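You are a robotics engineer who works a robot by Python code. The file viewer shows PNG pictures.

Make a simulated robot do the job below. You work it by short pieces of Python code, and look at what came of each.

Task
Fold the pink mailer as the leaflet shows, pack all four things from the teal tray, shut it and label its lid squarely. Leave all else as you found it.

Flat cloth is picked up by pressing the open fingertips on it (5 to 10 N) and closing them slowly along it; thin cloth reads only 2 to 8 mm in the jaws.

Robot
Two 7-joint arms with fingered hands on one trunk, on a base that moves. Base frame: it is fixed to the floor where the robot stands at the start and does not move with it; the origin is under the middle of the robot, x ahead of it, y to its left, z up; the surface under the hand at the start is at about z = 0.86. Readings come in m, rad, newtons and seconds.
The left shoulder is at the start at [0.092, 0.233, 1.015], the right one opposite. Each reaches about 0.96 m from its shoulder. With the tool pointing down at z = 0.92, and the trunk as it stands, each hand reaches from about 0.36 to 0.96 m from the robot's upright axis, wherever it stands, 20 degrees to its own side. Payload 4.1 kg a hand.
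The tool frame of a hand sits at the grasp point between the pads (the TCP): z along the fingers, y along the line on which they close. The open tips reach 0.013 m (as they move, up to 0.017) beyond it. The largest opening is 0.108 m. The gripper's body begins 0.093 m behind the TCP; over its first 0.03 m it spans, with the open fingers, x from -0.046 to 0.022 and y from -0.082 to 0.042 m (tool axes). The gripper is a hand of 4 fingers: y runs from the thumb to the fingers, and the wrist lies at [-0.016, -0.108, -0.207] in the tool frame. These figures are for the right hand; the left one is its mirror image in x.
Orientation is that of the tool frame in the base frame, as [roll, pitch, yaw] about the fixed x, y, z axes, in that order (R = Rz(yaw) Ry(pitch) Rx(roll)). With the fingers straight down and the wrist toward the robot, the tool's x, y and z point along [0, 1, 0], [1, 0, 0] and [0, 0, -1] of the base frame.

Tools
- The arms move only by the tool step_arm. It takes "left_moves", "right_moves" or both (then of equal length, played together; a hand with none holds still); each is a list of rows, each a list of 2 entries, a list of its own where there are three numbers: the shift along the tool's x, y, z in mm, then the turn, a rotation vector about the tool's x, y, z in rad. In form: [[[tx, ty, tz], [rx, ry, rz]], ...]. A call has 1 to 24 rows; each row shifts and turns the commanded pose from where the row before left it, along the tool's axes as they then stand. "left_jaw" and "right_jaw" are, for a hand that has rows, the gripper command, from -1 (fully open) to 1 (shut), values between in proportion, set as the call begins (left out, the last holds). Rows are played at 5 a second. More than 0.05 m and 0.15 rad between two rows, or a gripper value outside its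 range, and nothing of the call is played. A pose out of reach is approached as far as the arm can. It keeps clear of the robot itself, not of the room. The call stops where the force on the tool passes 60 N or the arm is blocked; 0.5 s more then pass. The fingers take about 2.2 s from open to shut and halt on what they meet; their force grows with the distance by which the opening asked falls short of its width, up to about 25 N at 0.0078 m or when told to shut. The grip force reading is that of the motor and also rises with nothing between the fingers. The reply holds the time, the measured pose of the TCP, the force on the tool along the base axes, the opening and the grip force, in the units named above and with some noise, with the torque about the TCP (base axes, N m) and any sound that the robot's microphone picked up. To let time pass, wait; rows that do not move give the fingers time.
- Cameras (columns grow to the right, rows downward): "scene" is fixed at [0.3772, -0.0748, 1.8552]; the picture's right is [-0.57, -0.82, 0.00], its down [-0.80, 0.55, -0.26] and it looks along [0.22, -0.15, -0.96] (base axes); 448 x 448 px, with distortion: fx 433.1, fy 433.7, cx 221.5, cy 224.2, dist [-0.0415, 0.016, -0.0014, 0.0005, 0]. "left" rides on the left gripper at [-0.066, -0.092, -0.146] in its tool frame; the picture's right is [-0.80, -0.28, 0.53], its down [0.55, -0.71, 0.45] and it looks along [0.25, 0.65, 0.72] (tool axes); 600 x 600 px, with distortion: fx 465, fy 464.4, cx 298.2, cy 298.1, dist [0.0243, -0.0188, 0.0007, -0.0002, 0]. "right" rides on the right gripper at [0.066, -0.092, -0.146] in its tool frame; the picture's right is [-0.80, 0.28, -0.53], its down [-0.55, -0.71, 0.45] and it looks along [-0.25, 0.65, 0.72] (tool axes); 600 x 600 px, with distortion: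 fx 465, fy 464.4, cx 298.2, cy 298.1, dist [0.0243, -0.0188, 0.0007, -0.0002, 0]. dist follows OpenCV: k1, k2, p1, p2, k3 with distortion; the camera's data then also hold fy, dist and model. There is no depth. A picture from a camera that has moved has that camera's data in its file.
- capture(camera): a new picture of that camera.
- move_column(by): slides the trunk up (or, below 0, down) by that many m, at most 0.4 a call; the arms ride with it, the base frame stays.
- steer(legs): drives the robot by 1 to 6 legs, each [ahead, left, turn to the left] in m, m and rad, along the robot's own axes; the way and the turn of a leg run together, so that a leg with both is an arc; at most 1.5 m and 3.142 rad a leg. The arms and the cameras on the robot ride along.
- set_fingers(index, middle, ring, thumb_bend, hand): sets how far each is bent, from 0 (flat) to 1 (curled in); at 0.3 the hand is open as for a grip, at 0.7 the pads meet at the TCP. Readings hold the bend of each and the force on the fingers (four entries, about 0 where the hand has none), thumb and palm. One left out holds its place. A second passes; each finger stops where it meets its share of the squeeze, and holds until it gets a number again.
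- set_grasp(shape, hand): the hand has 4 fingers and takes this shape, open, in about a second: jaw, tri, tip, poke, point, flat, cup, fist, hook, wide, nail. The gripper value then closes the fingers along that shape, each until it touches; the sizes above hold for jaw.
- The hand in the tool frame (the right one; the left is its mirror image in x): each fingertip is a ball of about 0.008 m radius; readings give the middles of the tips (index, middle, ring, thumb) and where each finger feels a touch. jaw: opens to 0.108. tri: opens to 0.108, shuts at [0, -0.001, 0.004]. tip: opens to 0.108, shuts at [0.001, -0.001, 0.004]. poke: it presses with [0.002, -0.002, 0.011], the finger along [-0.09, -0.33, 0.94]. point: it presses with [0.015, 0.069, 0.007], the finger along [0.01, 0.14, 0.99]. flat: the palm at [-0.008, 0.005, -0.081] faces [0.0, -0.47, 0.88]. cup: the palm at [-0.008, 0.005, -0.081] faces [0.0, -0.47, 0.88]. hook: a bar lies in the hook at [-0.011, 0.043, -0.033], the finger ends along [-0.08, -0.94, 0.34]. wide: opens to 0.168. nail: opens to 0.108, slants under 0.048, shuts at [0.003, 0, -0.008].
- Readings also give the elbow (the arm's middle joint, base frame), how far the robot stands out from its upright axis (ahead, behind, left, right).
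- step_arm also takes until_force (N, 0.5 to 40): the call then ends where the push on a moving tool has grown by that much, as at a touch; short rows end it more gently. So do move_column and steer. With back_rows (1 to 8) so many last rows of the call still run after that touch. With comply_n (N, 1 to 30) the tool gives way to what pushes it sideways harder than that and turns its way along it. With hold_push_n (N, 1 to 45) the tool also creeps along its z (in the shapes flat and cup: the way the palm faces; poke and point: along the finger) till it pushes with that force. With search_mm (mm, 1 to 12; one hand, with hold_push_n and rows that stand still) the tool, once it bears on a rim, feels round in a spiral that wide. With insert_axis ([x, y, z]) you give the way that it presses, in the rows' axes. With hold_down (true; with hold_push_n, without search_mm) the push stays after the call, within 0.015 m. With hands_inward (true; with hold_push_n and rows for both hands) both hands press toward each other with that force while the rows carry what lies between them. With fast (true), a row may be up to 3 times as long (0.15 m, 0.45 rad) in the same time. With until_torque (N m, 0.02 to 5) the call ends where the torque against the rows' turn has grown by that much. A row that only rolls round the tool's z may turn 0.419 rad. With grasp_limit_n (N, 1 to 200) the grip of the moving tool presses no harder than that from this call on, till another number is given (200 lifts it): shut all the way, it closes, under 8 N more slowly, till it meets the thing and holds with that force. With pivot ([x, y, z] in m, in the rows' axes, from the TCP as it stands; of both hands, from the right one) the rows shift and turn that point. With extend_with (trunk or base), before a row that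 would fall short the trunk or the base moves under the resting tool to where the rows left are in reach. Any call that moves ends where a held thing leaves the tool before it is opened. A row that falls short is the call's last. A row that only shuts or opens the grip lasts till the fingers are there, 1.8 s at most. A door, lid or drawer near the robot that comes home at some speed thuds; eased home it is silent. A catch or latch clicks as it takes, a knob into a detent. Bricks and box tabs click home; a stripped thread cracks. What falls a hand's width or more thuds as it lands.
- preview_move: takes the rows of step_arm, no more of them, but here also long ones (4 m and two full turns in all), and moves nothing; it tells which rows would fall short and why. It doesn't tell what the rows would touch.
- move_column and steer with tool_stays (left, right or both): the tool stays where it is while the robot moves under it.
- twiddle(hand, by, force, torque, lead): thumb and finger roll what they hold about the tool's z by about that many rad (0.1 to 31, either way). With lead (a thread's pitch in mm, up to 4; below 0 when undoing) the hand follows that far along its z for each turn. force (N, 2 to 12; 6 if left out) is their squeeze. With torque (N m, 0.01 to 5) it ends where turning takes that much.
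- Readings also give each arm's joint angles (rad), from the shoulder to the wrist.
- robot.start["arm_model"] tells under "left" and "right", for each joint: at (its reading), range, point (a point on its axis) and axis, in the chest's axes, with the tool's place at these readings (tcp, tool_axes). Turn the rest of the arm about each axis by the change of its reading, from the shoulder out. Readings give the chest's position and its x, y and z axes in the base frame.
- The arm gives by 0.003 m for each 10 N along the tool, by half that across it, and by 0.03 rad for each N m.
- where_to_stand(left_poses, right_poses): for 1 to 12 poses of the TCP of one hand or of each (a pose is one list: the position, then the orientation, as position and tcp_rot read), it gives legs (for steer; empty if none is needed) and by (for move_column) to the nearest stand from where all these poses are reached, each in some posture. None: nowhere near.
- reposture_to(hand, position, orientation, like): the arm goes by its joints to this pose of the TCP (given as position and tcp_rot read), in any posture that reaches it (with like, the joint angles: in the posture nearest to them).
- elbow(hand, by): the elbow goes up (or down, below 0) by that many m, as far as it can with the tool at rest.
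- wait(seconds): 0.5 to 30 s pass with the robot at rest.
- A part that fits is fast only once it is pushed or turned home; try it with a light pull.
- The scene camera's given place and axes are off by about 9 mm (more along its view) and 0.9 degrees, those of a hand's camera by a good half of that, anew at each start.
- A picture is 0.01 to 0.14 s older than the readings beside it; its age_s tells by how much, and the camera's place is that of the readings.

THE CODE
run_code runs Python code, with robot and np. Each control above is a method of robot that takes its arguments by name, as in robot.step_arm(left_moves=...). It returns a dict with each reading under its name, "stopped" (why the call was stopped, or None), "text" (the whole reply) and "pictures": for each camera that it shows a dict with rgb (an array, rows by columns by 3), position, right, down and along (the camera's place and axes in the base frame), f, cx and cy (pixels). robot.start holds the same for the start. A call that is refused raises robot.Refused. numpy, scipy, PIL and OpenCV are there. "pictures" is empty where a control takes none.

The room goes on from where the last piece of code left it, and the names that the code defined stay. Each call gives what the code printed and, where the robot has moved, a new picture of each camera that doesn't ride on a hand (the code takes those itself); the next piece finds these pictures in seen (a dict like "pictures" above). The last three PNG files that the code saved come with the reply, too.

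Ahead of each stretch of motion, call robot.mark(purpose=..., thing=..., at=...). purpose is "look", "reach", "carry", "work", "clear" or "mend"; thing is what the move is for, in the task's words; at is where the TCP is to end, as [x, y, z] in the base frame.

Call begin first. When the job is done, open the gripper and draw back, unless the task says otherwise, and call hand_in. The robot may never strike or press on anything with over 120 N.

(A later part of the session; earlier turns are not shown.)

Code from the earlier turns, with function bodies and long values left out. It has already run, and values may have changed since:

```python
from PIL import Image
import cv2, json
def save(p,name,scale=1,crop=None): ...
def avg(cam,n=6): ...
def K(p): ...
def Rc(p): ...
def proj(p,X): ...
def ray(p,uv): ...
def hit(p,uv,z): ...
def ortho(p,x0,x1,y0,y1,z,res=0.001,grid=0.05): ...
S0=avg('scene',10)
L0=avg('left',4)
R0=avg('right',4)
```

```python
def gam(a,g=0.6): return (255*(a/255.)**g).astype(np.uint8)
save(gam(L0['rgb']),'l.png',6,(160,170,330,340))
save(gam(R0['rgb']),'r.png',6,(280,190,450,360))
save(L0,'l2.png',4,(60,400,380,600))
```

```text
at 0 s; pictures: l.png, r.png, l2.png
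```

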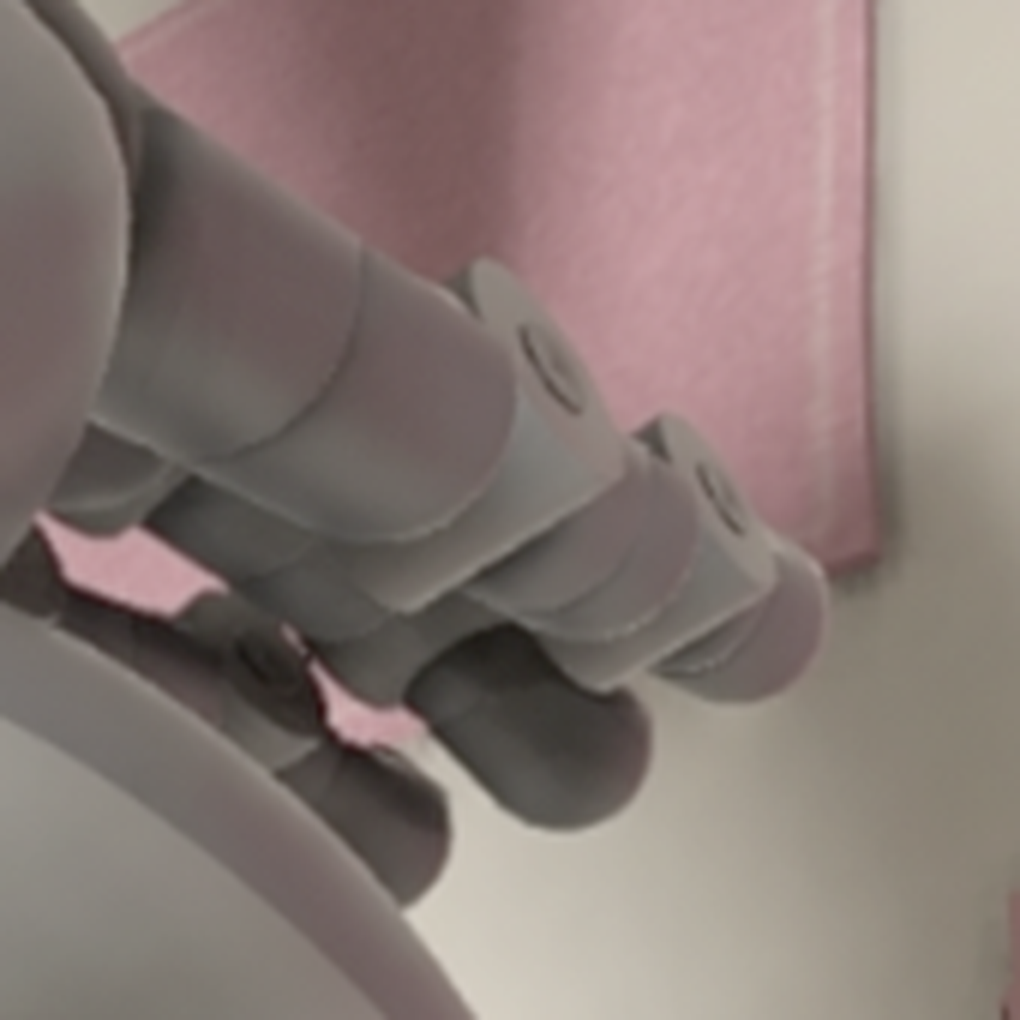

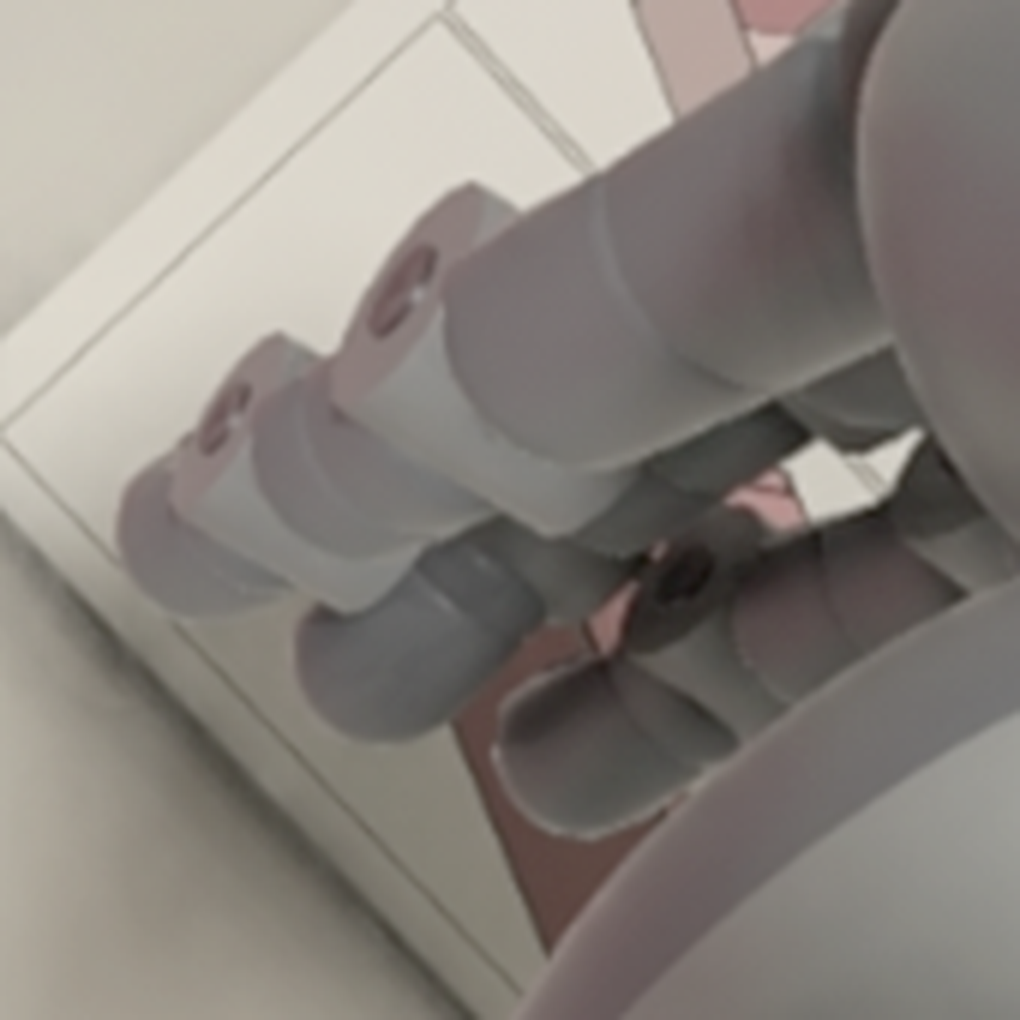

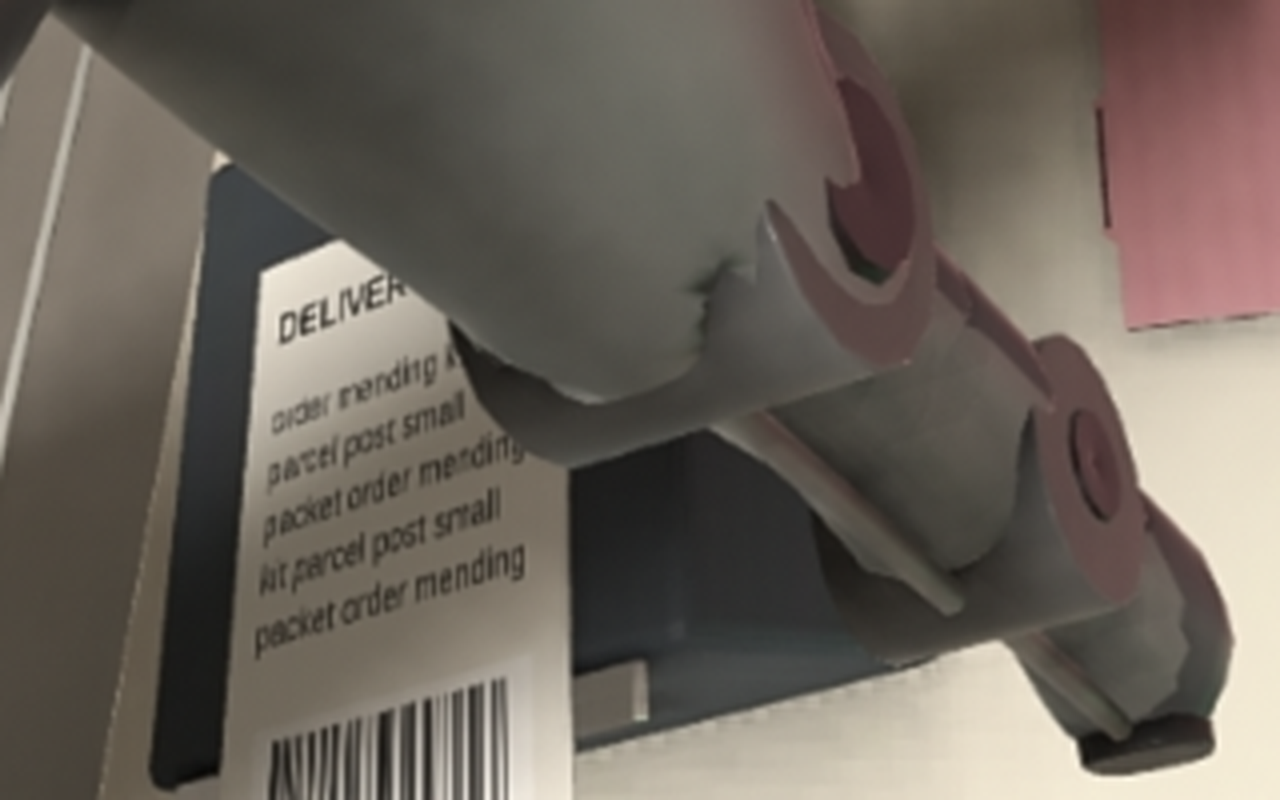

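```python
from scipy.spatial.transform import Rotation as Rot
from scipy.optimize import least_squares
def zp(X,Y,crop,s): return [crop[0]+(X+.5)/s-.5, crop[1]+(Y+.5)/s-.5]
def so(c,r): return proj(S0,[0.95-r*0.0006,0.25-c*0.0006,0.86])[0]
def lo(c,r): return proj(L0,[0.95-r*0.0006,0.35-c*0.0006,0.86])[0]
def ro(c,r): return proj(R0,[0.95-r*0.0006,0.25-c*0.0006,0.86])[0]
a=lambda X,Y: zp(X,Y,(300,260),3.5); b=lambda X,Y: zp(X,Y,(300,0),3.5); c=lambda X,Y: zp(X,Y,(0,240),3.5)
# name, su, sv, cam, uv
obs=[('inner',1,1,'L',a(99,207)),('inner',-1,1,'L',a(147,776)),('side',1,1,'L',a(384,86)),('side',-1,1,'L',a(522,758)),
('slotA',1,1,'L',a(770,40)),('slotB',1,1,'L',a(816,165)),('slotB',-1,1,'L',a(900,391)),('slotA',-1,1,'L',a(960,558)),
('notch',-1,1,'L',a(984,692)),('earA',-1,1,'L',a(567,784)),('earB',-1,1,'L',a(634,1096)),
('earB',1,1,'L',b(375,808)),('earA',1,1,'L',b(410,964)),('earC',1,1,'L',b(466,729)),('dustA',1,1,'L',b(347,441)),('dustB',1,1,'L',b(376,565)),('dustR',1,1,'L',b(668,622)),('lidF',1,1,'L',b(541,271)),('notch',1,1,'L',b(722,878)),
('inner',1,-1,'R',c(638,979)),('side',1,-1,'R',c(350,628)),('earB',1,-1,'R',c(544,404)),('earA',1,-1,'R',c(348,574)),('earC',1,-1,'R',c(500,272)),('notch',1,-1,'R',c(28,306)),('dustA',1,-1,'R',c(881,42)),('dustB',1,-1,'R',c(757,144)),('dustR',1,-1,'R',c(343,69)),('lidF',1,-1,'R',ro(858,243)),('lidF',1,1,'R',ro(519,142)),
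('inner',1,1,'S',so(158,421)),('inner',1,-1,'S',so(1011,687)),('inner',-1,-1,'S',so(946,905)),('side',-1,1,'S',so(211,692)),('side',1,-1,'S',so(893,637)),
('slotA',1,1,'S',so(402,522)),('slotB',1,1,'S',so(388,573)),('slotB',-1,1,'S',so(363,649)),('slotA',-1,1,'S',so(349,698)),
('slotA',1,-1,'S',so(753,631)),('slotB',1,-1,'S',so(738,681)),('slotB',-1,-1,'S',so(714,758)),('slotA',-1,-1,'S',so(700,806)),
('earB',1,1,'S',so(323,366)),('earB',1,-1,'S',so(906,547)),('earB',-1,-1,'S',so(779,961)),('dustA',1,1,'S',so(411,160)),('dustA',1,-1,'S',so(950,325)),('dustB',1,-1,'S',so(924,412)),('lidF',1,1,'S',so(528,145))]
names=sorted(set(o[0] for o in obs))
def corr(p,e):
    q=dict(p); Rm=Rot.from_rotvec(e[3:]).as_matrix(); q['position']=p['position']+e[:3]
    for k in('right','down','along'): q[k]=Rm@p[k]
    return q
def Rz(t): return np.array([[np.cos(t),-np.sin(t),0],[np.sin(t),np.cos(t),0],[0,0,1]])
init={}
for o in obs:
    P=hit({'L':L0,'R':R0,'S':S0}[o[3]],[o[4]],0.86)[0]; q=Rz(0.295)@(P-[0.553,-0.082,0.86]); init[o[0]]=[q[0]*o[1],q[1]*o[2],0]
def tool(r,h): return np.array(r[h+'_position']),Rot.from_euler('xyz',r[h+'_tcp_rot']).as_matrix()
tipobs=[('L','left',1,zp(562,738,(160,170),6)),('R','right',1,zp(385,658,(280,190),6)),('R','right',2,zp(578,755,(280,190),6))]
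def res(x,v=False):
    cams={'S':corr(S0,x[4:10]),'L':corr(L0,x[10:16]),'R':corr(R0,x[16:22])}; pts=dict(zip(names,x[22:].reshape(-1,3))); r=[]
    for n,su,sv,cm,uv in obs:
        P=x[:3]+Rz(x[3])@(pts[n]*[su,sv,1]); e=(proj(cams[cm],P)[0]-uv); r+=list(e/0.5)
        if v: print(n,su,sv,cm,e.round(2))
    for cm,h,i,uv in tipobs:
        p,Rm=tool(robot.start,h); e=proj(cams[cm],p+Rm@np.array(robot.start[h+'_fingertips'][i]))[0]-uv; r+=list(e/2.5)
        if v: print('tip',e)
    r+=list(x[4:7]/0.006)+list(x[7:10]/0.009)+list(x[10:13]/0.003)+list(x[13:16]/0.006)+list(x[16:19]/0.003)+list(x[19:22]/0.006)+[(x[2]-0.862)/0.004]
    for n in names: r.append(pts[n][2]/(0.0001 if n in('slotA','slotB','notch') else 0.01))
    return np.array(r)
x0=np.r_[0.553,-0.082,0.862,-0.295,np.zeros(18),np.array([init[n] for n in names]).ravel()]
sol=least_squares(res,x0); x=sol.x; np.set_printoptions(precision=4,suppress=True,linewidth=150)
res(x,True); print(x[:4],x[4:10],x[10:16],x[16:22],sep='\n')
sd=np.sqrt(np.diag(np.linalg.inv(sol.jac.T@sol.jac))); print(sd[:4])
for i,n in enumerate(names): print(n,x[22+3*i:25+3*i],sd[24+3*i].round(4))
```

```text
inner 1 1 L [ 0.1  -0.06]
inner -1 1 L [-0.27  0.1 ]
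side 1 1 L [ 0.11 -0.24]
side -1 1 L [-0.03  0.08]
slotA 1 1 L [-0.11  0.23]
slotB 1 1 L [0.14 0.25]
slotB -1 1 L [-0.    0.25]
slotA -1 1 L [0.18 0.13]
notch -1 1 L [-0.26 -0.32]
earA -1 1 L [0.1  0.14]
earB -1 1 L [ 0.28 -0.2 ]
earB 1 1 L [ 0.08 -0.03]
earA 1 1 L [-0.38 -0.11]
earC 1 1 L [-0.03  0.12]
dustA 1 1 L [0.28 0.47]
dustB 1 1 L [-0.13 -0.19]
dustR 1 1 L [-0.01  0.09]
lidF 1 1 L [-0.15 -0.3 ]
notch 1 1 L [ 0.08 -0.34]
inner 1 -1 R [-0.14 -0.01]
side 1 -1 R [-0.06  0.15]
earB 1 -1 R [0.36 0.08]
earA 1 -1 R [-0.29  0.07]
earC 1 -1 R [ 0.01 -0.1 ]
notch 1 -1 R [ 0.12 -0.23]
dustA 1 -1 R [ 0.54 -0.44]
dustB 1 -1 R [-0.28  0.19]
dustR 1 -1 R [ 0.02 -0.07]
lidF 1 -1 R [-0.07  0.07]
lidF 1 1 R [-0.05  0.18]
inner 1 1 S [0.09 0.37]
inner 1 -1 S [ 0.12 -0.22]
inner -1 -1 S [-0.26  0.31]
side -1 1 S [-0.31  0.03]
side 1 -1 S [-0.17  0.18]
slotA 1 1 S [0.22 0.08]
slotB 1 1 S [-0.25 -0.23]
slotB -1 1 S [ 0.15 -0.23]
slotA -1 1 S [-0.18 -0.07]
slotA 1 -1 S [ 0.16 -0.03]
slotB 1 -1 S [-0.08 -0.23]
slotB -1 -1 S [-0.04 -0.32]
slotA -1 -1 S [-0.08  0.02]
earB 1 1 S [0.05 0.13]
earB 1 -1 S [ 0.26 -0.1 ]
earB -1 -1 S [0.12 0.01]
dustA 1 1 S [0.22 0.06]
dustA 1 -1 S [0.28 0.45]
dustB 1 -1 S [-0.05 -0.48]
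lidF 1 1 S [-0.26  0.25]
tip [-1.4038 -1.1095]
tip [-1.1998  1.0987]
tip [-0.0973  0.1725]
[ 0.5563 -0.0823  0.8597 -0.2972]
[ 0.0042 -0.0001 -0.0021 -0.002  -0.001   0.0022]
[-0.0016  0.0015  0.0016  0.003  -0.0004  0.0039]
[ 0.0002  0.0009  0.0001 -0.0038 -0.0032 -0.0109]
[0.0017 0.0009 0.0025 0.0029]
dustA [0.2629 0.1685 0.0016] 0.0018
dustB [0.2114 0.169  0.001 ] 0.0018
dustR [0.1486 0.1063 0.002 ] 0.0014
earA [0.0815 0.183  0.0008] 0.0007
earB [0.1297 0.1829 0.0012] 0.0008
earC [0.1428 0.157  0.0008] 0.0015
inner [0.0686 0.2675 0.0011] 0.0011
lidF [0.2918 0.1055 0.0022] 0.0017
notch [ 0.0762  0.1137 -0.    ] 0.0001
side [ 0.0758  0.1904 -0.    ] 0.0007
slotA [0.0548 0.11   0.    ] 0.0001
slotB [0.0241 0.1099 0.    ] 0.0001
at 0 s; pictures: none, as the robot has not moved
```

```python
eS=x[4:10].copy(); eL=x[10:16].copy(); eR=x[16:22].copy()
# hand-camera errors in the tool frame
CAMT={}
for h,p,e in(('left',L0,eL),('right',R0,eR)):
    _,Rm=tool(robot.start,h); CAMT[h]=(Rm.T@e[:3],Rm.T@e[3:],Rm.T@Rc(p).T)
def fix(p,cam):
    if cam=='scene': return corr(p,eS)
    dp,dr,Ct=CAMT[cam]; Rm=Rc(p).T@np.linalg.inv(Ct); return corr(p,np.r_[Rm@dp,Rm@dr])
def cap(cam,n=2): return fix(avg(cam,n),cam)
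Sc=fix(S0,'scene'); Lc=fix(L0,'left'); Rcm=fix(R0,'right')
# work frame W: fixed to the table at the blank's first place; z=0 at the table top
O=np.array([0.5563,-0.0823,0.858]); YAW=-0.2972; RW=Rz(YAW)
def W2B(q): return O+np.array(q,float)@RW.T
def B2W(p): return (np.array(p,float)-O)@RW
def orthoW(p,u0,u1,v0,v1,z=0.002,res=0.001,grid=0.05):
    q=dict(p); q['position']=B2W(p['position'])
    for k in('right','down','along'): q[k]=p[k]@RW
    return ortho(q,u0,u1,v0,v1,z,res,grid)
def hitW(p,uv,z=0.002): return B2W(hit(p,uv,O[2]+z))
# blank model: panels as (parent, hinge point, hinge axis, polygon in flat coords)
def panels():
    P={}
    P['base']=(None,None,None,[(-.076,-.117),(.076,-.117),(.076,.117),(-.076,.117)])
    P['front']=('base',(-.076,0),(0,1,0),[(-.076,-.114),(-.1465,-.114),(-.1465,.114),(-.076,.114)])
    P['back']=('base',(.076,0),(0,-1,0),[(.076,-.114),(.148,-.114),(.148,.114),(.076,.114)])
    P['lid']=('back',(.148,0),(0,-1,0),[(.148,-.1055),(.292,-.1055),(.292,.1055),(.148,.1055)])
    P['tuck']=('lid',(.292,0),(0,-1,0),[(.292,-.1),(.34,-.1),(.352,-.094),(.357,-.082),(.357,.082),(.352,.094),(.34,.1),(.292,.1)])
    for s,n in((1,'L'),(-1,'R')):
        ear=[(.078,.114),(.078,.179),(.0815,.183),(.1297,.183),(.1428,.157),(.1445,.114)]
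        P['earB'+n]=('back',(0,s*.114),(s,0,0),[(u,s*v) for u,v in ear])
        P['earF'+n]=('front',(0,s*.114),(s,0,0),[(-u,s*v) for u,v in ear])
        P['side'+n]=('base',(0,s*.117),(s,0,0),[(-.076,s*.117),(.076,s*.117),(.076,s*.190),(-.076,s*.190)])
        P['spine'+n]=('side'+n,(0,s*.190),(s,0,0),[(-.072,s*.190),(.072,s*.190),(.072,s*.197),(-.072,s*.197)])
        P['inner'+n]=('spine'+n,(0,s*.197),(s,0,0),[(-.072,s*.197),(.072,s*.197),(.0686,s*.2675),(-.0686,s*.2675)])
        P['dust'+n]=('lid',(0,s*.1055),(s,0,0),[(.149,s*.1055),(.158,s*.125),(.172,s*.143),(.19,s*.158),(.2114,s*.169),(.2629,s*.169),(.286,s*.1055)])
    return P
PAN=panels()
def pT(name,ang,pose):
    par,hp,ax,_=PAN[name]
    if par is None:
        T=np.eye(4); T[:3,:3]=Rz(pose[2]); T[:3,3]=[pose[0],pose[1],0.002]; return T
    Rm=Rot.from_rotvec(np.array(ax,float)*np.radians(ang.get(name,0))).as_matrix(); h=np.r_[hp,0.]
    T=np.eye(4); T[:3,:3]=Rm; T[:3,3]=h-Rm@h; return pT(par,ang,pose)@T
def ppt(name,uv,ang,pose,w=0): return (pT(name,ang,pose)@np.r_[uv,w,1])[:3]
def poly(name,ang,pose): return np.array([ppt(name,q,ang,pose) for q in PAN[name][3]])
def overlay(p,ang,pose,scale=2,crop=None,which=None,g=1):
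    crop=crop or (0,0,p['rgb'].shape[1],p['rgb'].shape[0])
    im=np.array(Image.fromarray(gam(p['rgb'],g)).crop(crop).resize((int((crop[2]-crop[0])*scale),int((crop[3]-crop[1])*scale)),Image.LANCZOS))
    for n in (which or PAN):
        Q=W2B(poly(n,ang,pose)); 
        for i in range(len(Q)):
            seg=np.linspace(Q[i],Q[(i+1)%len(Q)],12); c=(seg-p['position'])@Rc(p).T
            ok=(c[:,2]>0.02)&(np.hypot(c[:,0],c[:,1])<1.1*c[:,2])
            if ok.sum()<2: continue
            uv=((proj(p,seg[ok])+.5-crop[:2])*scale-.5)
            cv2.polylines(im,[np.round(uv*8).astype(np.int32)],False,(0,255,0),1,cv2.LINE_AA,3)
    return im
ANG={}; POSE=[0,0,0]
save(overlay(Sc,ANG,POSE,4,(50,120,320,370)),'s.png')
save(overlay(Rcm,ANG,POSE,1.8),'r.png')
save(orthoW(Sc,-0.25,0.55,-0.75,0.55),'o.png')
```

```text
at 0 s; pictures: s.png, r.png, o.png
```

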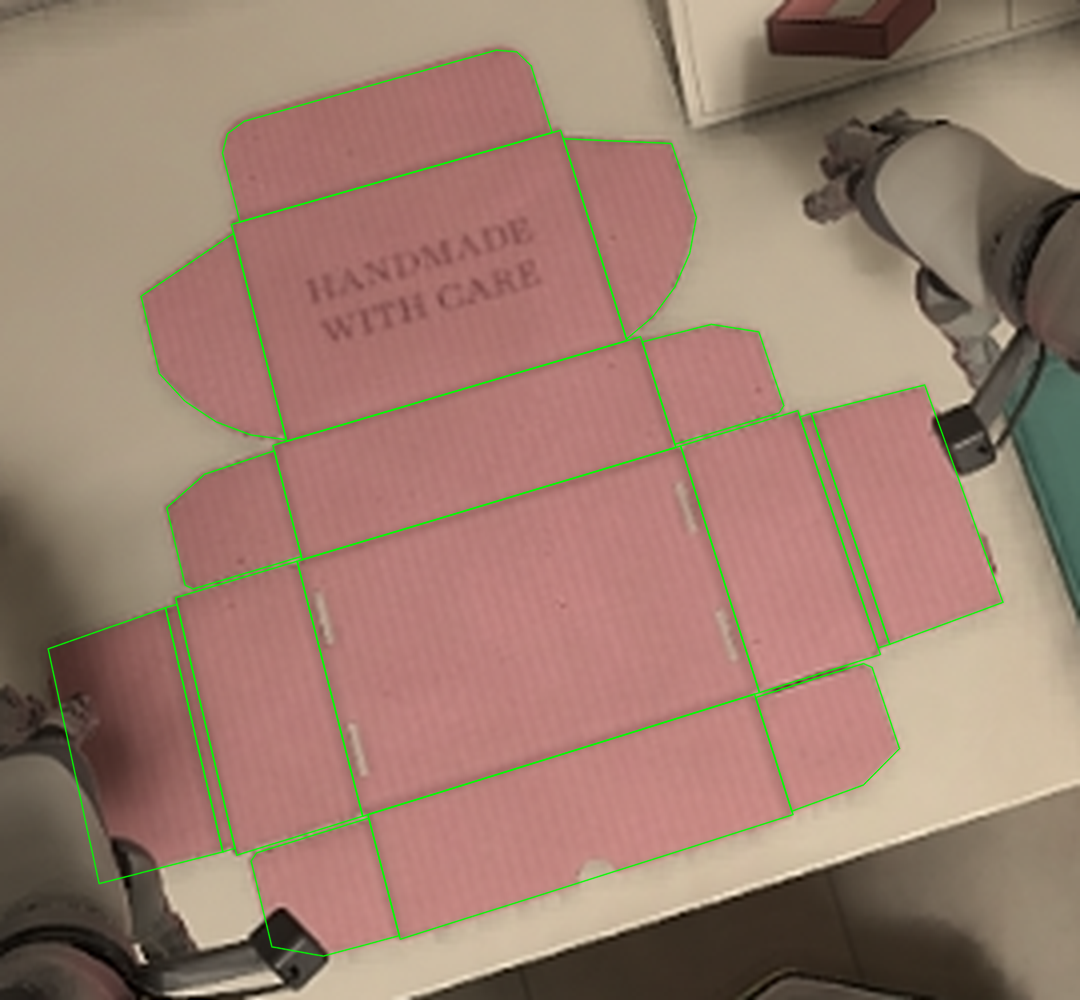

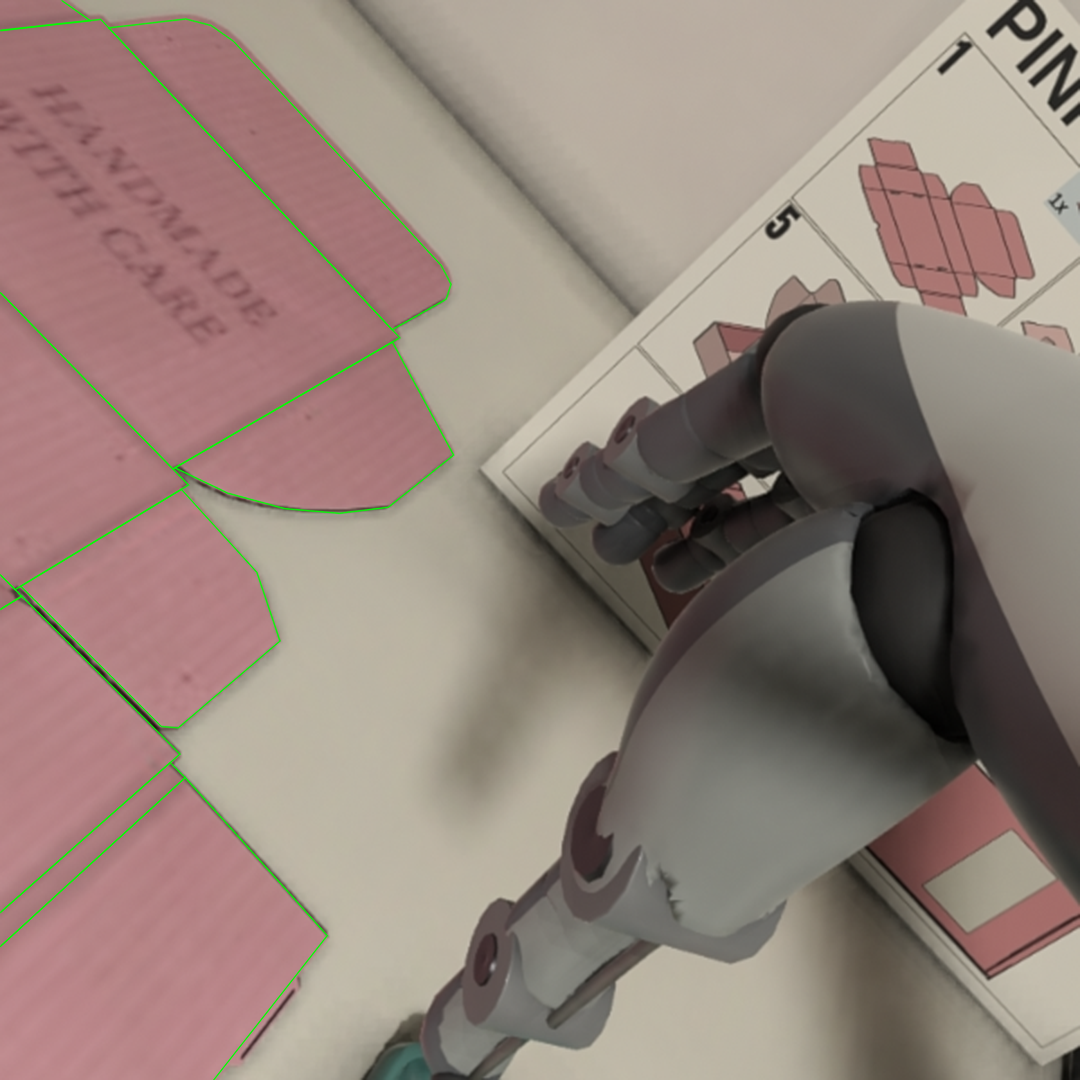

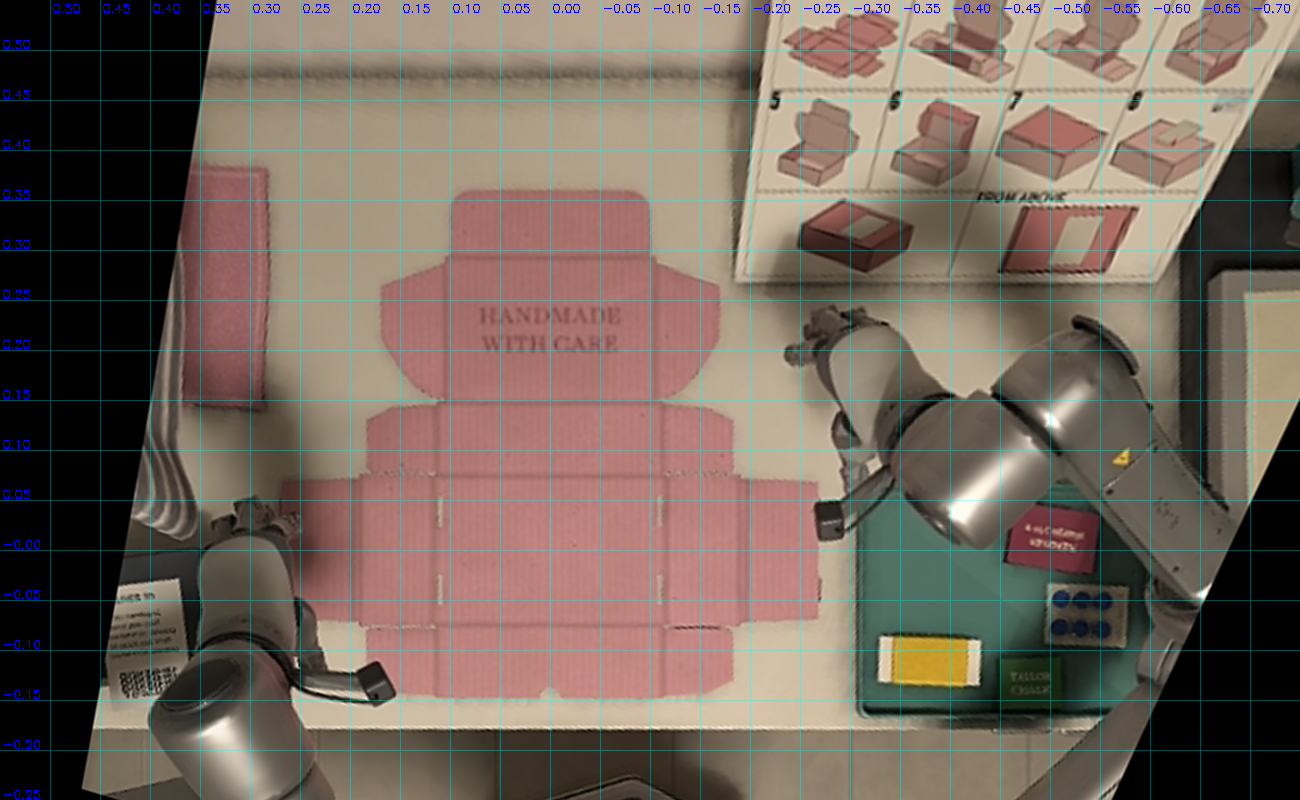

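```python
def toolplane(p,r,h,uv,xv):
    t,Rm=tool(r,h); o=Rm.T@(p['position']-t); d=Rm.T@ray(p,[uv])[0]; return o+d*(xv-o[0])/d[0]
st=robot.start
print('R pip',toolplane(Rcm,st,'right',(346.6,237.9),0.019),'dip',toolplane(Rcm,st,'right',(317.1,259.3),0.0185),'mcp~',toolplane(Rcm,st,'right',(470,205),0.015))
for n,uv,xs in(('t mcp',zp(875,185,(60,400),4),(-.002,-.006)),('t ip',zp(1095,462,(60,400),4),(0,-.003)),('nail',zp(1148,748,(60,400),4),(0.004,0.007,0.01)),('nail l',zp(1082,755,(60,400),4),(0.013,)),('nail r',zp(1215,735,(60,400),4),(0.001,))):
    print(n,[toolplane(Lc,st,'left',uv,xv) for xv in xs])
t,Rm=tool(st,'left'); print('thumb tip px',proj(Lc,t+Rm@np.array([0.0069,-0.0606,0.002])),'in zoom',(proj(Lc,t+Rm@np.array([0.0069,-0.0606,0.002]))-[60,400])*4)
# silhouettes of the striped thing
def tri(p,a,q,b):
    d1=ray(p,[a])[0]; d2=ray(q,[b])[0]; A=np.c_[d1,-d2]; s=np.linalg.lstsq(A,q['position']-p['position'],rcond=None)[0]
    P1=p['position']+s[0]*d1; P2=q['position']+s[1]*d2; return B2W((P1+P2)/2),np.linalg.norm(P1-P2)
print('cams W',B2W(Sc['position']),B2W(Lc['position']),B2W(Rcm['position']))
for uv in((172,70),(163,150),(160,25),(140,0)):
    print('L',uv,[B2W(Lc['position']+ray(Lc,[uv])[0]*s).round(3) for s in(0.25,0.3,0.35,0.4)])
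for uv in((28,310),(15,270),(5,215),(10,318)):
    print('S',uv,[hitW(Sc,[uv],z)[0].round(3) for z in(0,0.1,0.2,0.3,0.4)])
save(Sc,'s.png',6,(0,150,130,448))
save(gam(L0['rgb']),'l.png',3,(0,0,320,320))
```

```text
R pip [ 0.019   0.0432 -0.0422] dip [ 0.0185  0.0489 -0.0196] mcp~ [ 0.015   0.0123 -0.0972]
t mcp [array([-0.002 , -0.037 , -0.0336]), array([-0.006 , -0.0408, -0.0408])]
t ip [array([ 0.    , -0.0529, -0.008 ]), array([-0.003 , -0.0549, -0.0145])]
nail [array([ 0.004 , -0.0711, -0.0058]), array([ 0.007 , -0.07  ,  0.0004]), array([ 0.01  , -0.0689,  0.0066])]
nail l [array([ 0.013 , -0.0683,  0.0014])]
nail r [array([ 0.001 , -0.0713, -0.0007])]
thumb tip px [[338.8606 553.3085]] in zoom [[1115.4424  613.2341]]
cams W [-0.1694 -0.0441  0.9951] [-0.1409  0.1056  0.3221] [-0.0223 -0.2033  0.2993]
L (172, 70) [array([0.07 , 0.216, 0.244]), array([0.112, 0.238, 0.229]), array([0.154, 0.26 , 0.213]), array([0.196, 0.282, 0.198])]
L (163, 150) [array([0.048, 0.238, 0.225]), array([0.086, 0.264, 0.206]), array([0.123, 0.291, 0.187]), array([0.161, 0.317, 0.167])]
L (160, 25) [array([0.078, 0.209, 0.259]), array([0.122, 0.23 , 0.247]), array([0.165, 0.251, 0.234]), array([0.209, 0.271, 0.222])]
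L (140, 0) [array([0.08 , 0.21 , 0.271]), array([0.125, 0.231, 0.261]), array([0.169, 0.252, 0.25 ]), array([0.213, 0.273, 0.24 ])]
S (28, 310) [array([0.028, 0.356, 0.   ]), array([0.008, 0.315, 0.1  ]), array([-0.012,  0.275,  0.2  ]), array([-0.031,  0.235,  0.3  ]), array([-0.051,  0.195,  0.4  ])]
S (15, 270) [array([0.128, 0.368, 0.   ]), array([0.098, 0.326, 0.1  ]), array([0.068, 0.285, 0.2  ]), array([0.038, 0.244, 0.3  ]), array([0.008, 0.202, 0.4  ])]
S (5, 215) [array([0.268, 0.367, 0.   ]), array([0.224, 0.326, 0.1  ]), array([0.18 , 0.285, 0.2  ]), array([0.136, 0.243, 0.3  ]), array([0.092, 0.202, 0.4  ])]
S (10, 318) [array([0.022, 0.399, 0.   ]), array([0.003, 0.354, 0.1  ]), array([-0.016,  0.31 ,  0.2  ]), array([-0.035,  0.265,  0.3  ]), array([-0.055,  0.221,  0.4  ])]
at 0 s; pictures: s.png, l.png
```

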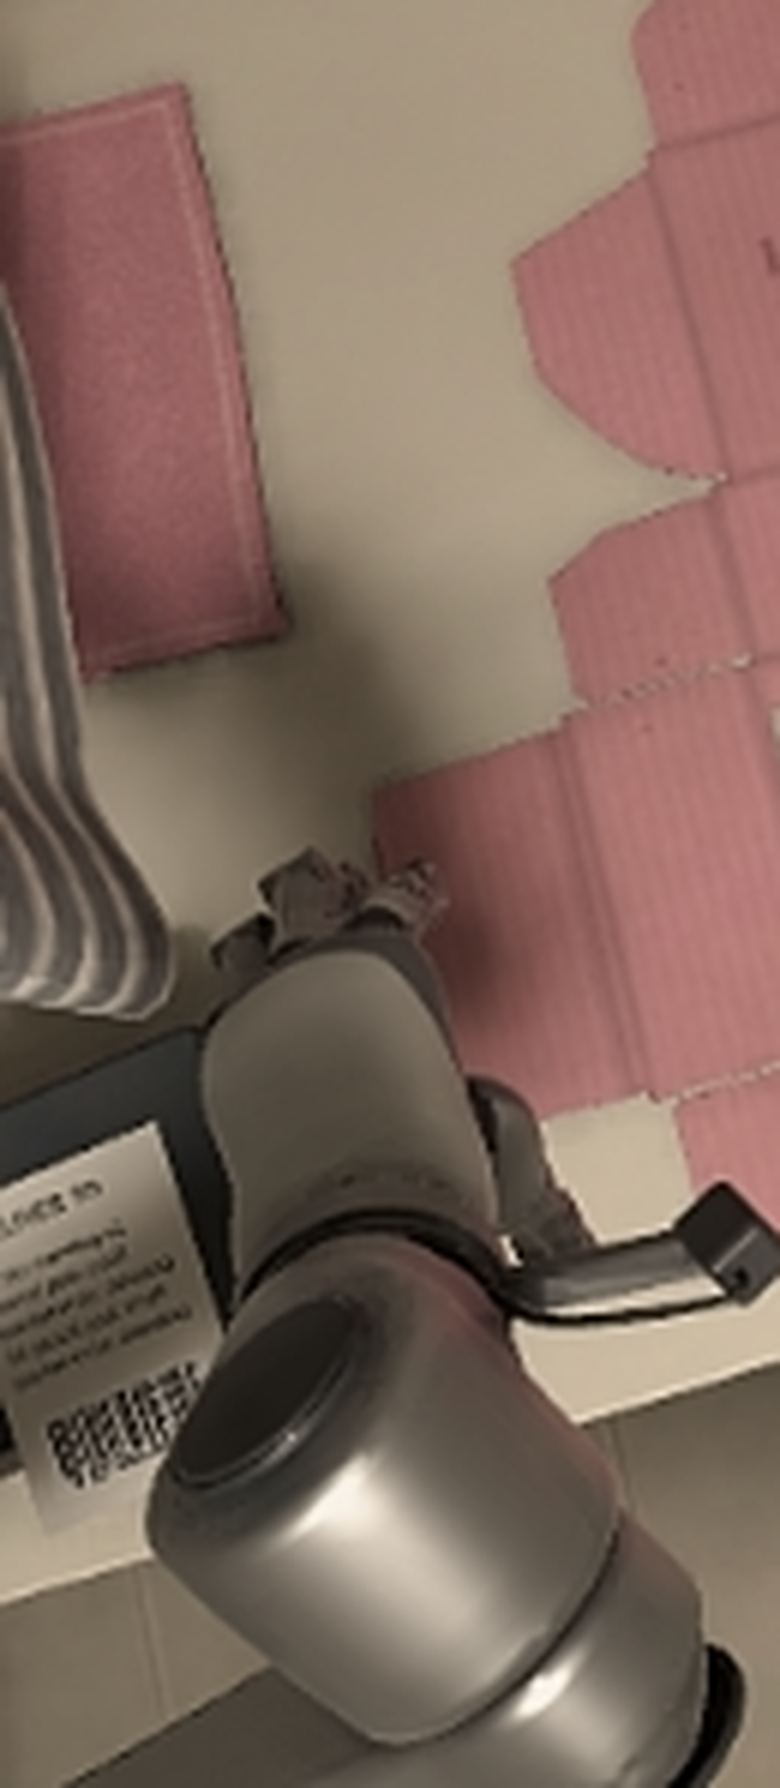

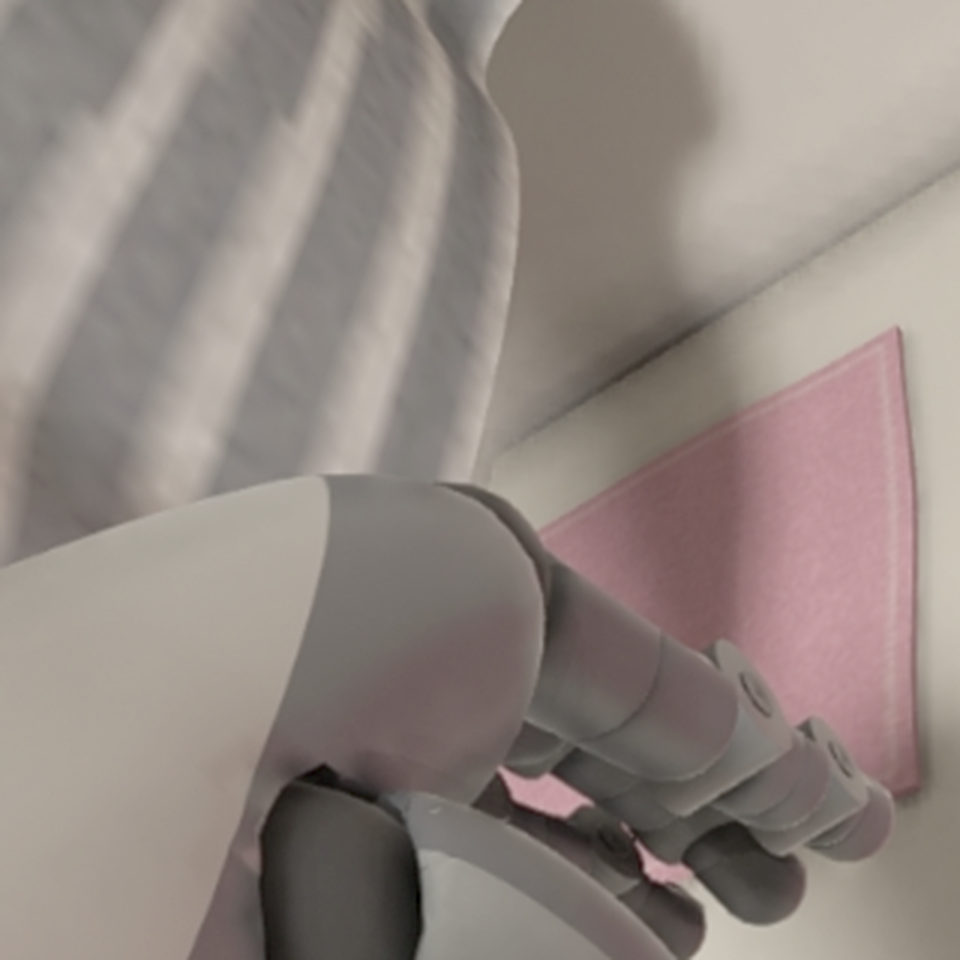

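```python
AM=robot.start['arm_model']
ST=robot.start
def chest(r=None):
    r=r or ST; return np.array(r['chest position']),np.array(r['chest axes']).T
def rv(a,t):
    x,y,z=a; Kx=np.array([[0,-z,y],[z,0,-x],[-y,x,0]]); return np.eye(3)+np.sin(t)*Kx+(1-np.cos(t))*Kx@Kx
def fk(h,q,ch=None,full=False):
    m=AM[h]; cp,cR=ch or chest(); Rm=cR.copy(); t=cp.copy(); pts=[]; axs=[]
    for i in range(7):
        a=np.array(m['axis'][i]); a=a/np.linalg.norm(a); p=np.array(m['point'][i]); pts.append(Rm@p+t); axs.append(Rm@a)
        Ri=rv(a,q[i]-m['at'][i]); t=t+Rm@(p-Ri@p); Rm=Rm@Ri
    P=Rm@np.array(m['tcp'])+t; Q=Rm@np.array(m['tool_axes']).T
    return (P,Q,np.array(pts),np.array(axs)) if full else (P,Q)
for h in('left','right'):
    P,Q,pts,axs=fk(h,ST[h+'_joint angles'],full=True); print(h,P,ST[h+'_position'],Q.round(3)); print(B2W(pts))
def ik(h,pW,RWt,q0=None,ch=None,it=60,wmid=0.15):
    p=W2B(pW); Rt=RW@RWt; rg=np.array(AM[h]['range']); q=np.array(q0 if q0 is not None else ST[h+'_joint angles'],float); mid=rg.mean(1); hw=(rg[:,1]-rg[:,0])/2
    for k in range(it):
        P,Q,pts,axs=fk(h,q,ch,True); e=np.r_[p-P,0.3*Rot.from_matrix(Rt@Q.T).as_rotvec()]
        J=np.r_[np.cross(axs,P-pts).T,0.3*axs.T]; Ji=J.T@np.linalg.inv(J@J.T+1e-4*np.eye(6))
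        g=-((q-mid)/hw)**5*wmid*(k<it-10); dq=Ji@e+(np.eye(7)-Ji@J)@g; dq*=min(1,0.25/max(1e-9,abs(dq).max()))
        q=np.clip(q+dq,rg[:,0]+0.02,rg[:,1]-0.02)
    P,Q,pts,axs=fk(h,q,ch,True); return q,np.linalg.norm(p-P),np.linalg.norm(Rot.from_matrix(Rt@Q.T).as_rotvec()),np.min(hw-abs(q-mid)),B2W(pts)
RD=np.array([[0,1,0],[1,0,0],[0,0,-1.]]).T
def ori(yaw=0,tilt=0,roll=0):
    "W orientation: yaw = heading of tool y (deg, left +); tilt>0 lowers the wrist (fingers point forward); roll about heading, >0 tips the top to the right"
    return Rz(np.radians(yaw))@rv((1,0,0),np.radians(roll))@rv((0,1,0),-np.radians(tilt))@RD
print(ori(0,30)[:,2])
def now(h,r=None):
    p,Rm=tool(r or ST,h); return B2W(p),RW.T@Rm
print(now('left'),now('right'))
def test(h,p,o,dzs=(0,0.1,0.2,0.3)):
    out=[]
    for dz in dzs:
        cp,cR=chest(robot.start); ch=(cp+[0,0,dz],cR); p0,R0_=now(h,robot.start); q=None; Rt=ori(*o)
        w=Rot.from_matrix(Rt@R0_.T).as_rotvec()
        for s in np.linspace(.2,1,5):
            q,e,er,mg,pts=ik(h,p0+(np.array(p)-p0)*s,Rot.from_rotvec(w*s).as_matrix()@R0_,q,ch,25)
        out.append('dz%.1f e%.0f/%.0f m%.2f elb%s'%(dz,e*1e3,np.degrees(er),mg,pts[3].round(2)))
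    print(h,p,o,' | '.join(out))
for h,p,o in[('right',(-.125,-.03,.01),(0,20)),('right',(-.125,-.03,.01),(20,20)),('right',(-.2,-.03,.0),(20,40)),('left',(0,.03,.012),(-60,0)),('left',(0,.03,.012),(-90,0)),('left',(-.03,.03,.012),(-20,20)),('right',(.305,-.08,.01),(70,20)),('right',(.25,-.15,.01),(60,20)),('right',(0,-.245,.01),(90,15)),('left',(0,.245,.01),(-90,15)),('right',(0,-.1,.05),(90,0)),('left',(0,.1,.05),(-90,0)),('right',(0,.1,.05),(90,0)),('left',(0,-.1,.05),(-90,0)),('right',(-.11,-.38,.01),(0,0)),('left',(-.13,.4,.03),(0,70))]: test(h,p,o)
```

```text
left [0.5437 0.1243 1.0355] [0.5481, 0.1241, 1.0336] [[-0.001  1.     0.003]
 [ 1.     0.001 -0.   ]
 [-0.     0.003 -1.   ]]
[[-0.5381  0.0942  0.135 ]
 [-0.5368  0.1646  0.1565]
 [-0.4785  0.26    0.1826]
 [-0.321   0.4656  0.2583]
 [-0.274   0.3733  0.2963]
 [-0.1815  0.1773  0.3841]
 [-0.1497  0.1871  0.3403]]
right [ 0.562  -0.3353  1.0134] [0.5654, -0.3358, 1.0106] [[-0.     1.     0.003]
 [ 1.     0.     0.   ]
 [ 0.     0.003 -1.   ]]
[[-0.441  -0.2226  0.135 ]
 [-0.4017 -0.2837  0.1471]
 [-0.3265 -0.3699  0.1569]
 [-0.1327 -0.5532  0.1981]
 [-0.0657 -0.4943  0.2627]
 [-0.0198 -0.2876  0.362 ]
 [ 0.0119 -0.2779  0.3182]]
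[ 0.5    0.    -0.866]
(array([-0.0683,  0.195 ,  0.1756]), array([[-0.294 ,  0.9558, -0.0037],
       [ 0.9558,  0.294 , -0.0001],
       [ 0.001 , -0.0036, -1.    ]])) (array([ 0.0829, -0.2397,  0.1526]), array([[-0.2911,  0.9567, -0.0014],
       [ 0.9567,  0.2911,  0.0027],
       [ 0.003 , -0.0006, -1.    ]]))
right (-0.125, -0.03, 0.01) (0, 20) dz0.0 e0/0 m0.10 elb[-0.13 -0.19  0.42] | dz0.1 e0/0 m0.13 elb[-0.1  -0.1   0.43] | dz0.2 e0/0 m0.25 elb[-0.08 -0.07  0.42] | dz0.3 e0/0 m0.21 elb[-0.08 -0.08  0.42]
right (-0.125, -0.03, 0.01) (20, 20) dz0.0 e32/5 m0.02 elb[-0.07 -0.28  0.36] | dz0.1 e27/4 m0.02 elb[-0.04 -0.21  0.38] | dz0.2 e0/0 m0.05 elb[-0.02 -0.21  0.35] | dz0.3 e0/0 m0.03 elb[-0.05 -0.13  0.41]
right (-0.2, -0.03, 0.0) (20, 40) dz0.0 e54/9 m0.02 elb[-0.33  0.04  0.38] | dz0.1 e6/2 m0.02 elb[-0.26  0.07  0.33] | dz0.2 e34/9 m0.02 elb[-0.21  0.05  0.33] | dz0.3 e33/10 m0.02 elb[-0.2   0.02  0.34]
left (0, 0.03, 0.012) (-60, 0) dz0.0 e0/0 m0.52 elb[-0.24  0.41  0.19] | dz0.1 e0/0 m0.52 elb[-0.24  0.41  0.23] | dz0.2 e0/0 m0.59 elb[-0.25  0.4   0.27] | dz0.3 e0/0 m0.74 elb[-0.25  0.38  0.32]
left (0, 0.03, 0.012) (-90, 0) dz0.0 e0/0 m0.76 elb[-0.22  0.38  0.16] | dz0.1 e0/0 m0.74 elb[-0.22  0.38  0.21] | dz0.2 e0/0 m0.81 elb[-0.23  0.38  0.27] | dz0.3 e0/0 m0.91 elb[-0.23  0.36  0.33]
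left (-0.03, 0.03, 0.012) (-20, 20) dz0.0 e0/0 m0.12 elb[-0.26  0.44  0.16] | dz0.1 e0/0 m0.20 elb[-0.28  0.43  0.16] | dz0.2 e0/0 m0.36 elb[-0.31  0.42  0.16] | dz0.3 e0/0 m0.58 elb[-0.36  0.39  0.19]
right (0.305, -0.08, 0.01) (70, 20) dz0.0 e53/74 m0.02 elb[-0.02 -0.33  0.1 ] | dz0.1 e62/87 m0.02 elb[-0.03 -0.31  0.16] | dz0.2 e306/92 m0.02 elb[-0.02 -0.21  0.33] | dz0.3 e294/90 m0.02 elb[-0.03 -0.21  0.4 ]
right (0.25, -0.15, 0.01) (60, 20) dz0.0 e34/47 m0.02 elb[-0.08 -0.46  0.04] | dz0.1 e40/55 m0.02 elb[-0.09 -0.45  0.09] | dz0.2 e50/68 m0.02 elb[-0.11 -0.43  0.15] | dz0.3 e64/90 m0.02 elb[-0.11 -0.38  0.22]
right (0, -0.245, 0.01) (90, 15) dz0.0 e36/50 m0.02 elb[-0.15 -0.47 -0.08] | dz0.1 e46/63 m0.02 elb[-0.21 -0.5  -0.01] | dz0.2 e55/76 m0.02 elb[-0.24 -0.51  0.07] | dz0.3 e66/90 m0.02 elb[-0.25 -0.5   0.16]
left (0, 0.245, 0.01) (-90, 15) dz0.0 e0/0 m0.49 elb[-0.31  0.47  0.1 ] | dz0.1 e0/0 m0.59 elb[-0.32  0.47  0.15] | dz0.2 e0/0 m0.67 elb[-0.32  0.46  0.22] | dz0.3 e0/0 m0.72 elb[-0.31  0.43  0.28]
right (0, -0.1, 0.05) (90, 0) dz0.0 e22/30 m0.02 elb[-0.07 -0.44  0.05] | dz0.1 e26/36 m0.02 elb[-0.1  -0.48  0.13] | dz0.2 e31/43 m0.02 elb[-0.11 -0.5   0.23] | dz0.3 e37/51 m0.02 elb[-0.11 -0.5   0.31]
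left (0, 0.1, 0.05) (-90, 0) dz0.0 e0/0 m0.65 elb[-0.25  0.41  0.17] | dz0.1 e0/0 m0.75 elb[-0.25  0.42  0.22] | dz0.2 e0/0 m0.78 elb[-0.26  0.42  0.28] | dz0.3 e0/0 m0.89 elb[-0.25  0.4   0.34]
right (0, 0.1, 0.05) (90, 0) dz0.0 e16/22 m0.02 elb[-0.02 -0.31  0.13] | dz0.1 e17/24 m0.02 elb[-0.02 -0.33  0.21] | dz0.2 e20/27 m0.02 elb[-0.03 -0.33  0.28] | dz0.3 e24/33 m0.02 elb[-0.03 -0.32  0.34]
left (0, -0.1, 0.05) (-90, 0) dz0.0 e0/0 m0.80 elb[-0.17  0.29  0.19] | dz0.1 e0/0 m0.80 elb[-0.18  0.29  0.24] | dz0.2 e0/0 m0.77 elb[-0.18  0.29  0.29] | dz0.3 e0/0 m0.70 elb[-0.18  0.27  0.34]
right (-0.11, -0.38, 0.01) (0, 0) dz0.0 e0/0 m0.02 elb[-0.44 -0.61  0.35] | dz0.1 e38/4 m0.02 elb[-0.34 -0.61  0.45] | dz0.2 e15/2 m0.02 elb[-0.29 -0.64  0.44] | dz0.3 e0/0 m0.07 elb[-0.32 -0.66  0.39]
left (-0.13, 0.4, 0.03) (0, 70) dz0.0 e0/0 m0.26 elb[-0.64  0.54  0.13] | dz0.1 e0/0 m0.20 elb[-0.64  0.53  0.14] | dz0.2 e0/0 m0.12 elb[-0.61  0.52  0.2 ] | dz0.3 e0/0 m0.03 elb[-0.56  0.5   0.25]
at 0 s; pictures: none, as the robot has not moved
```

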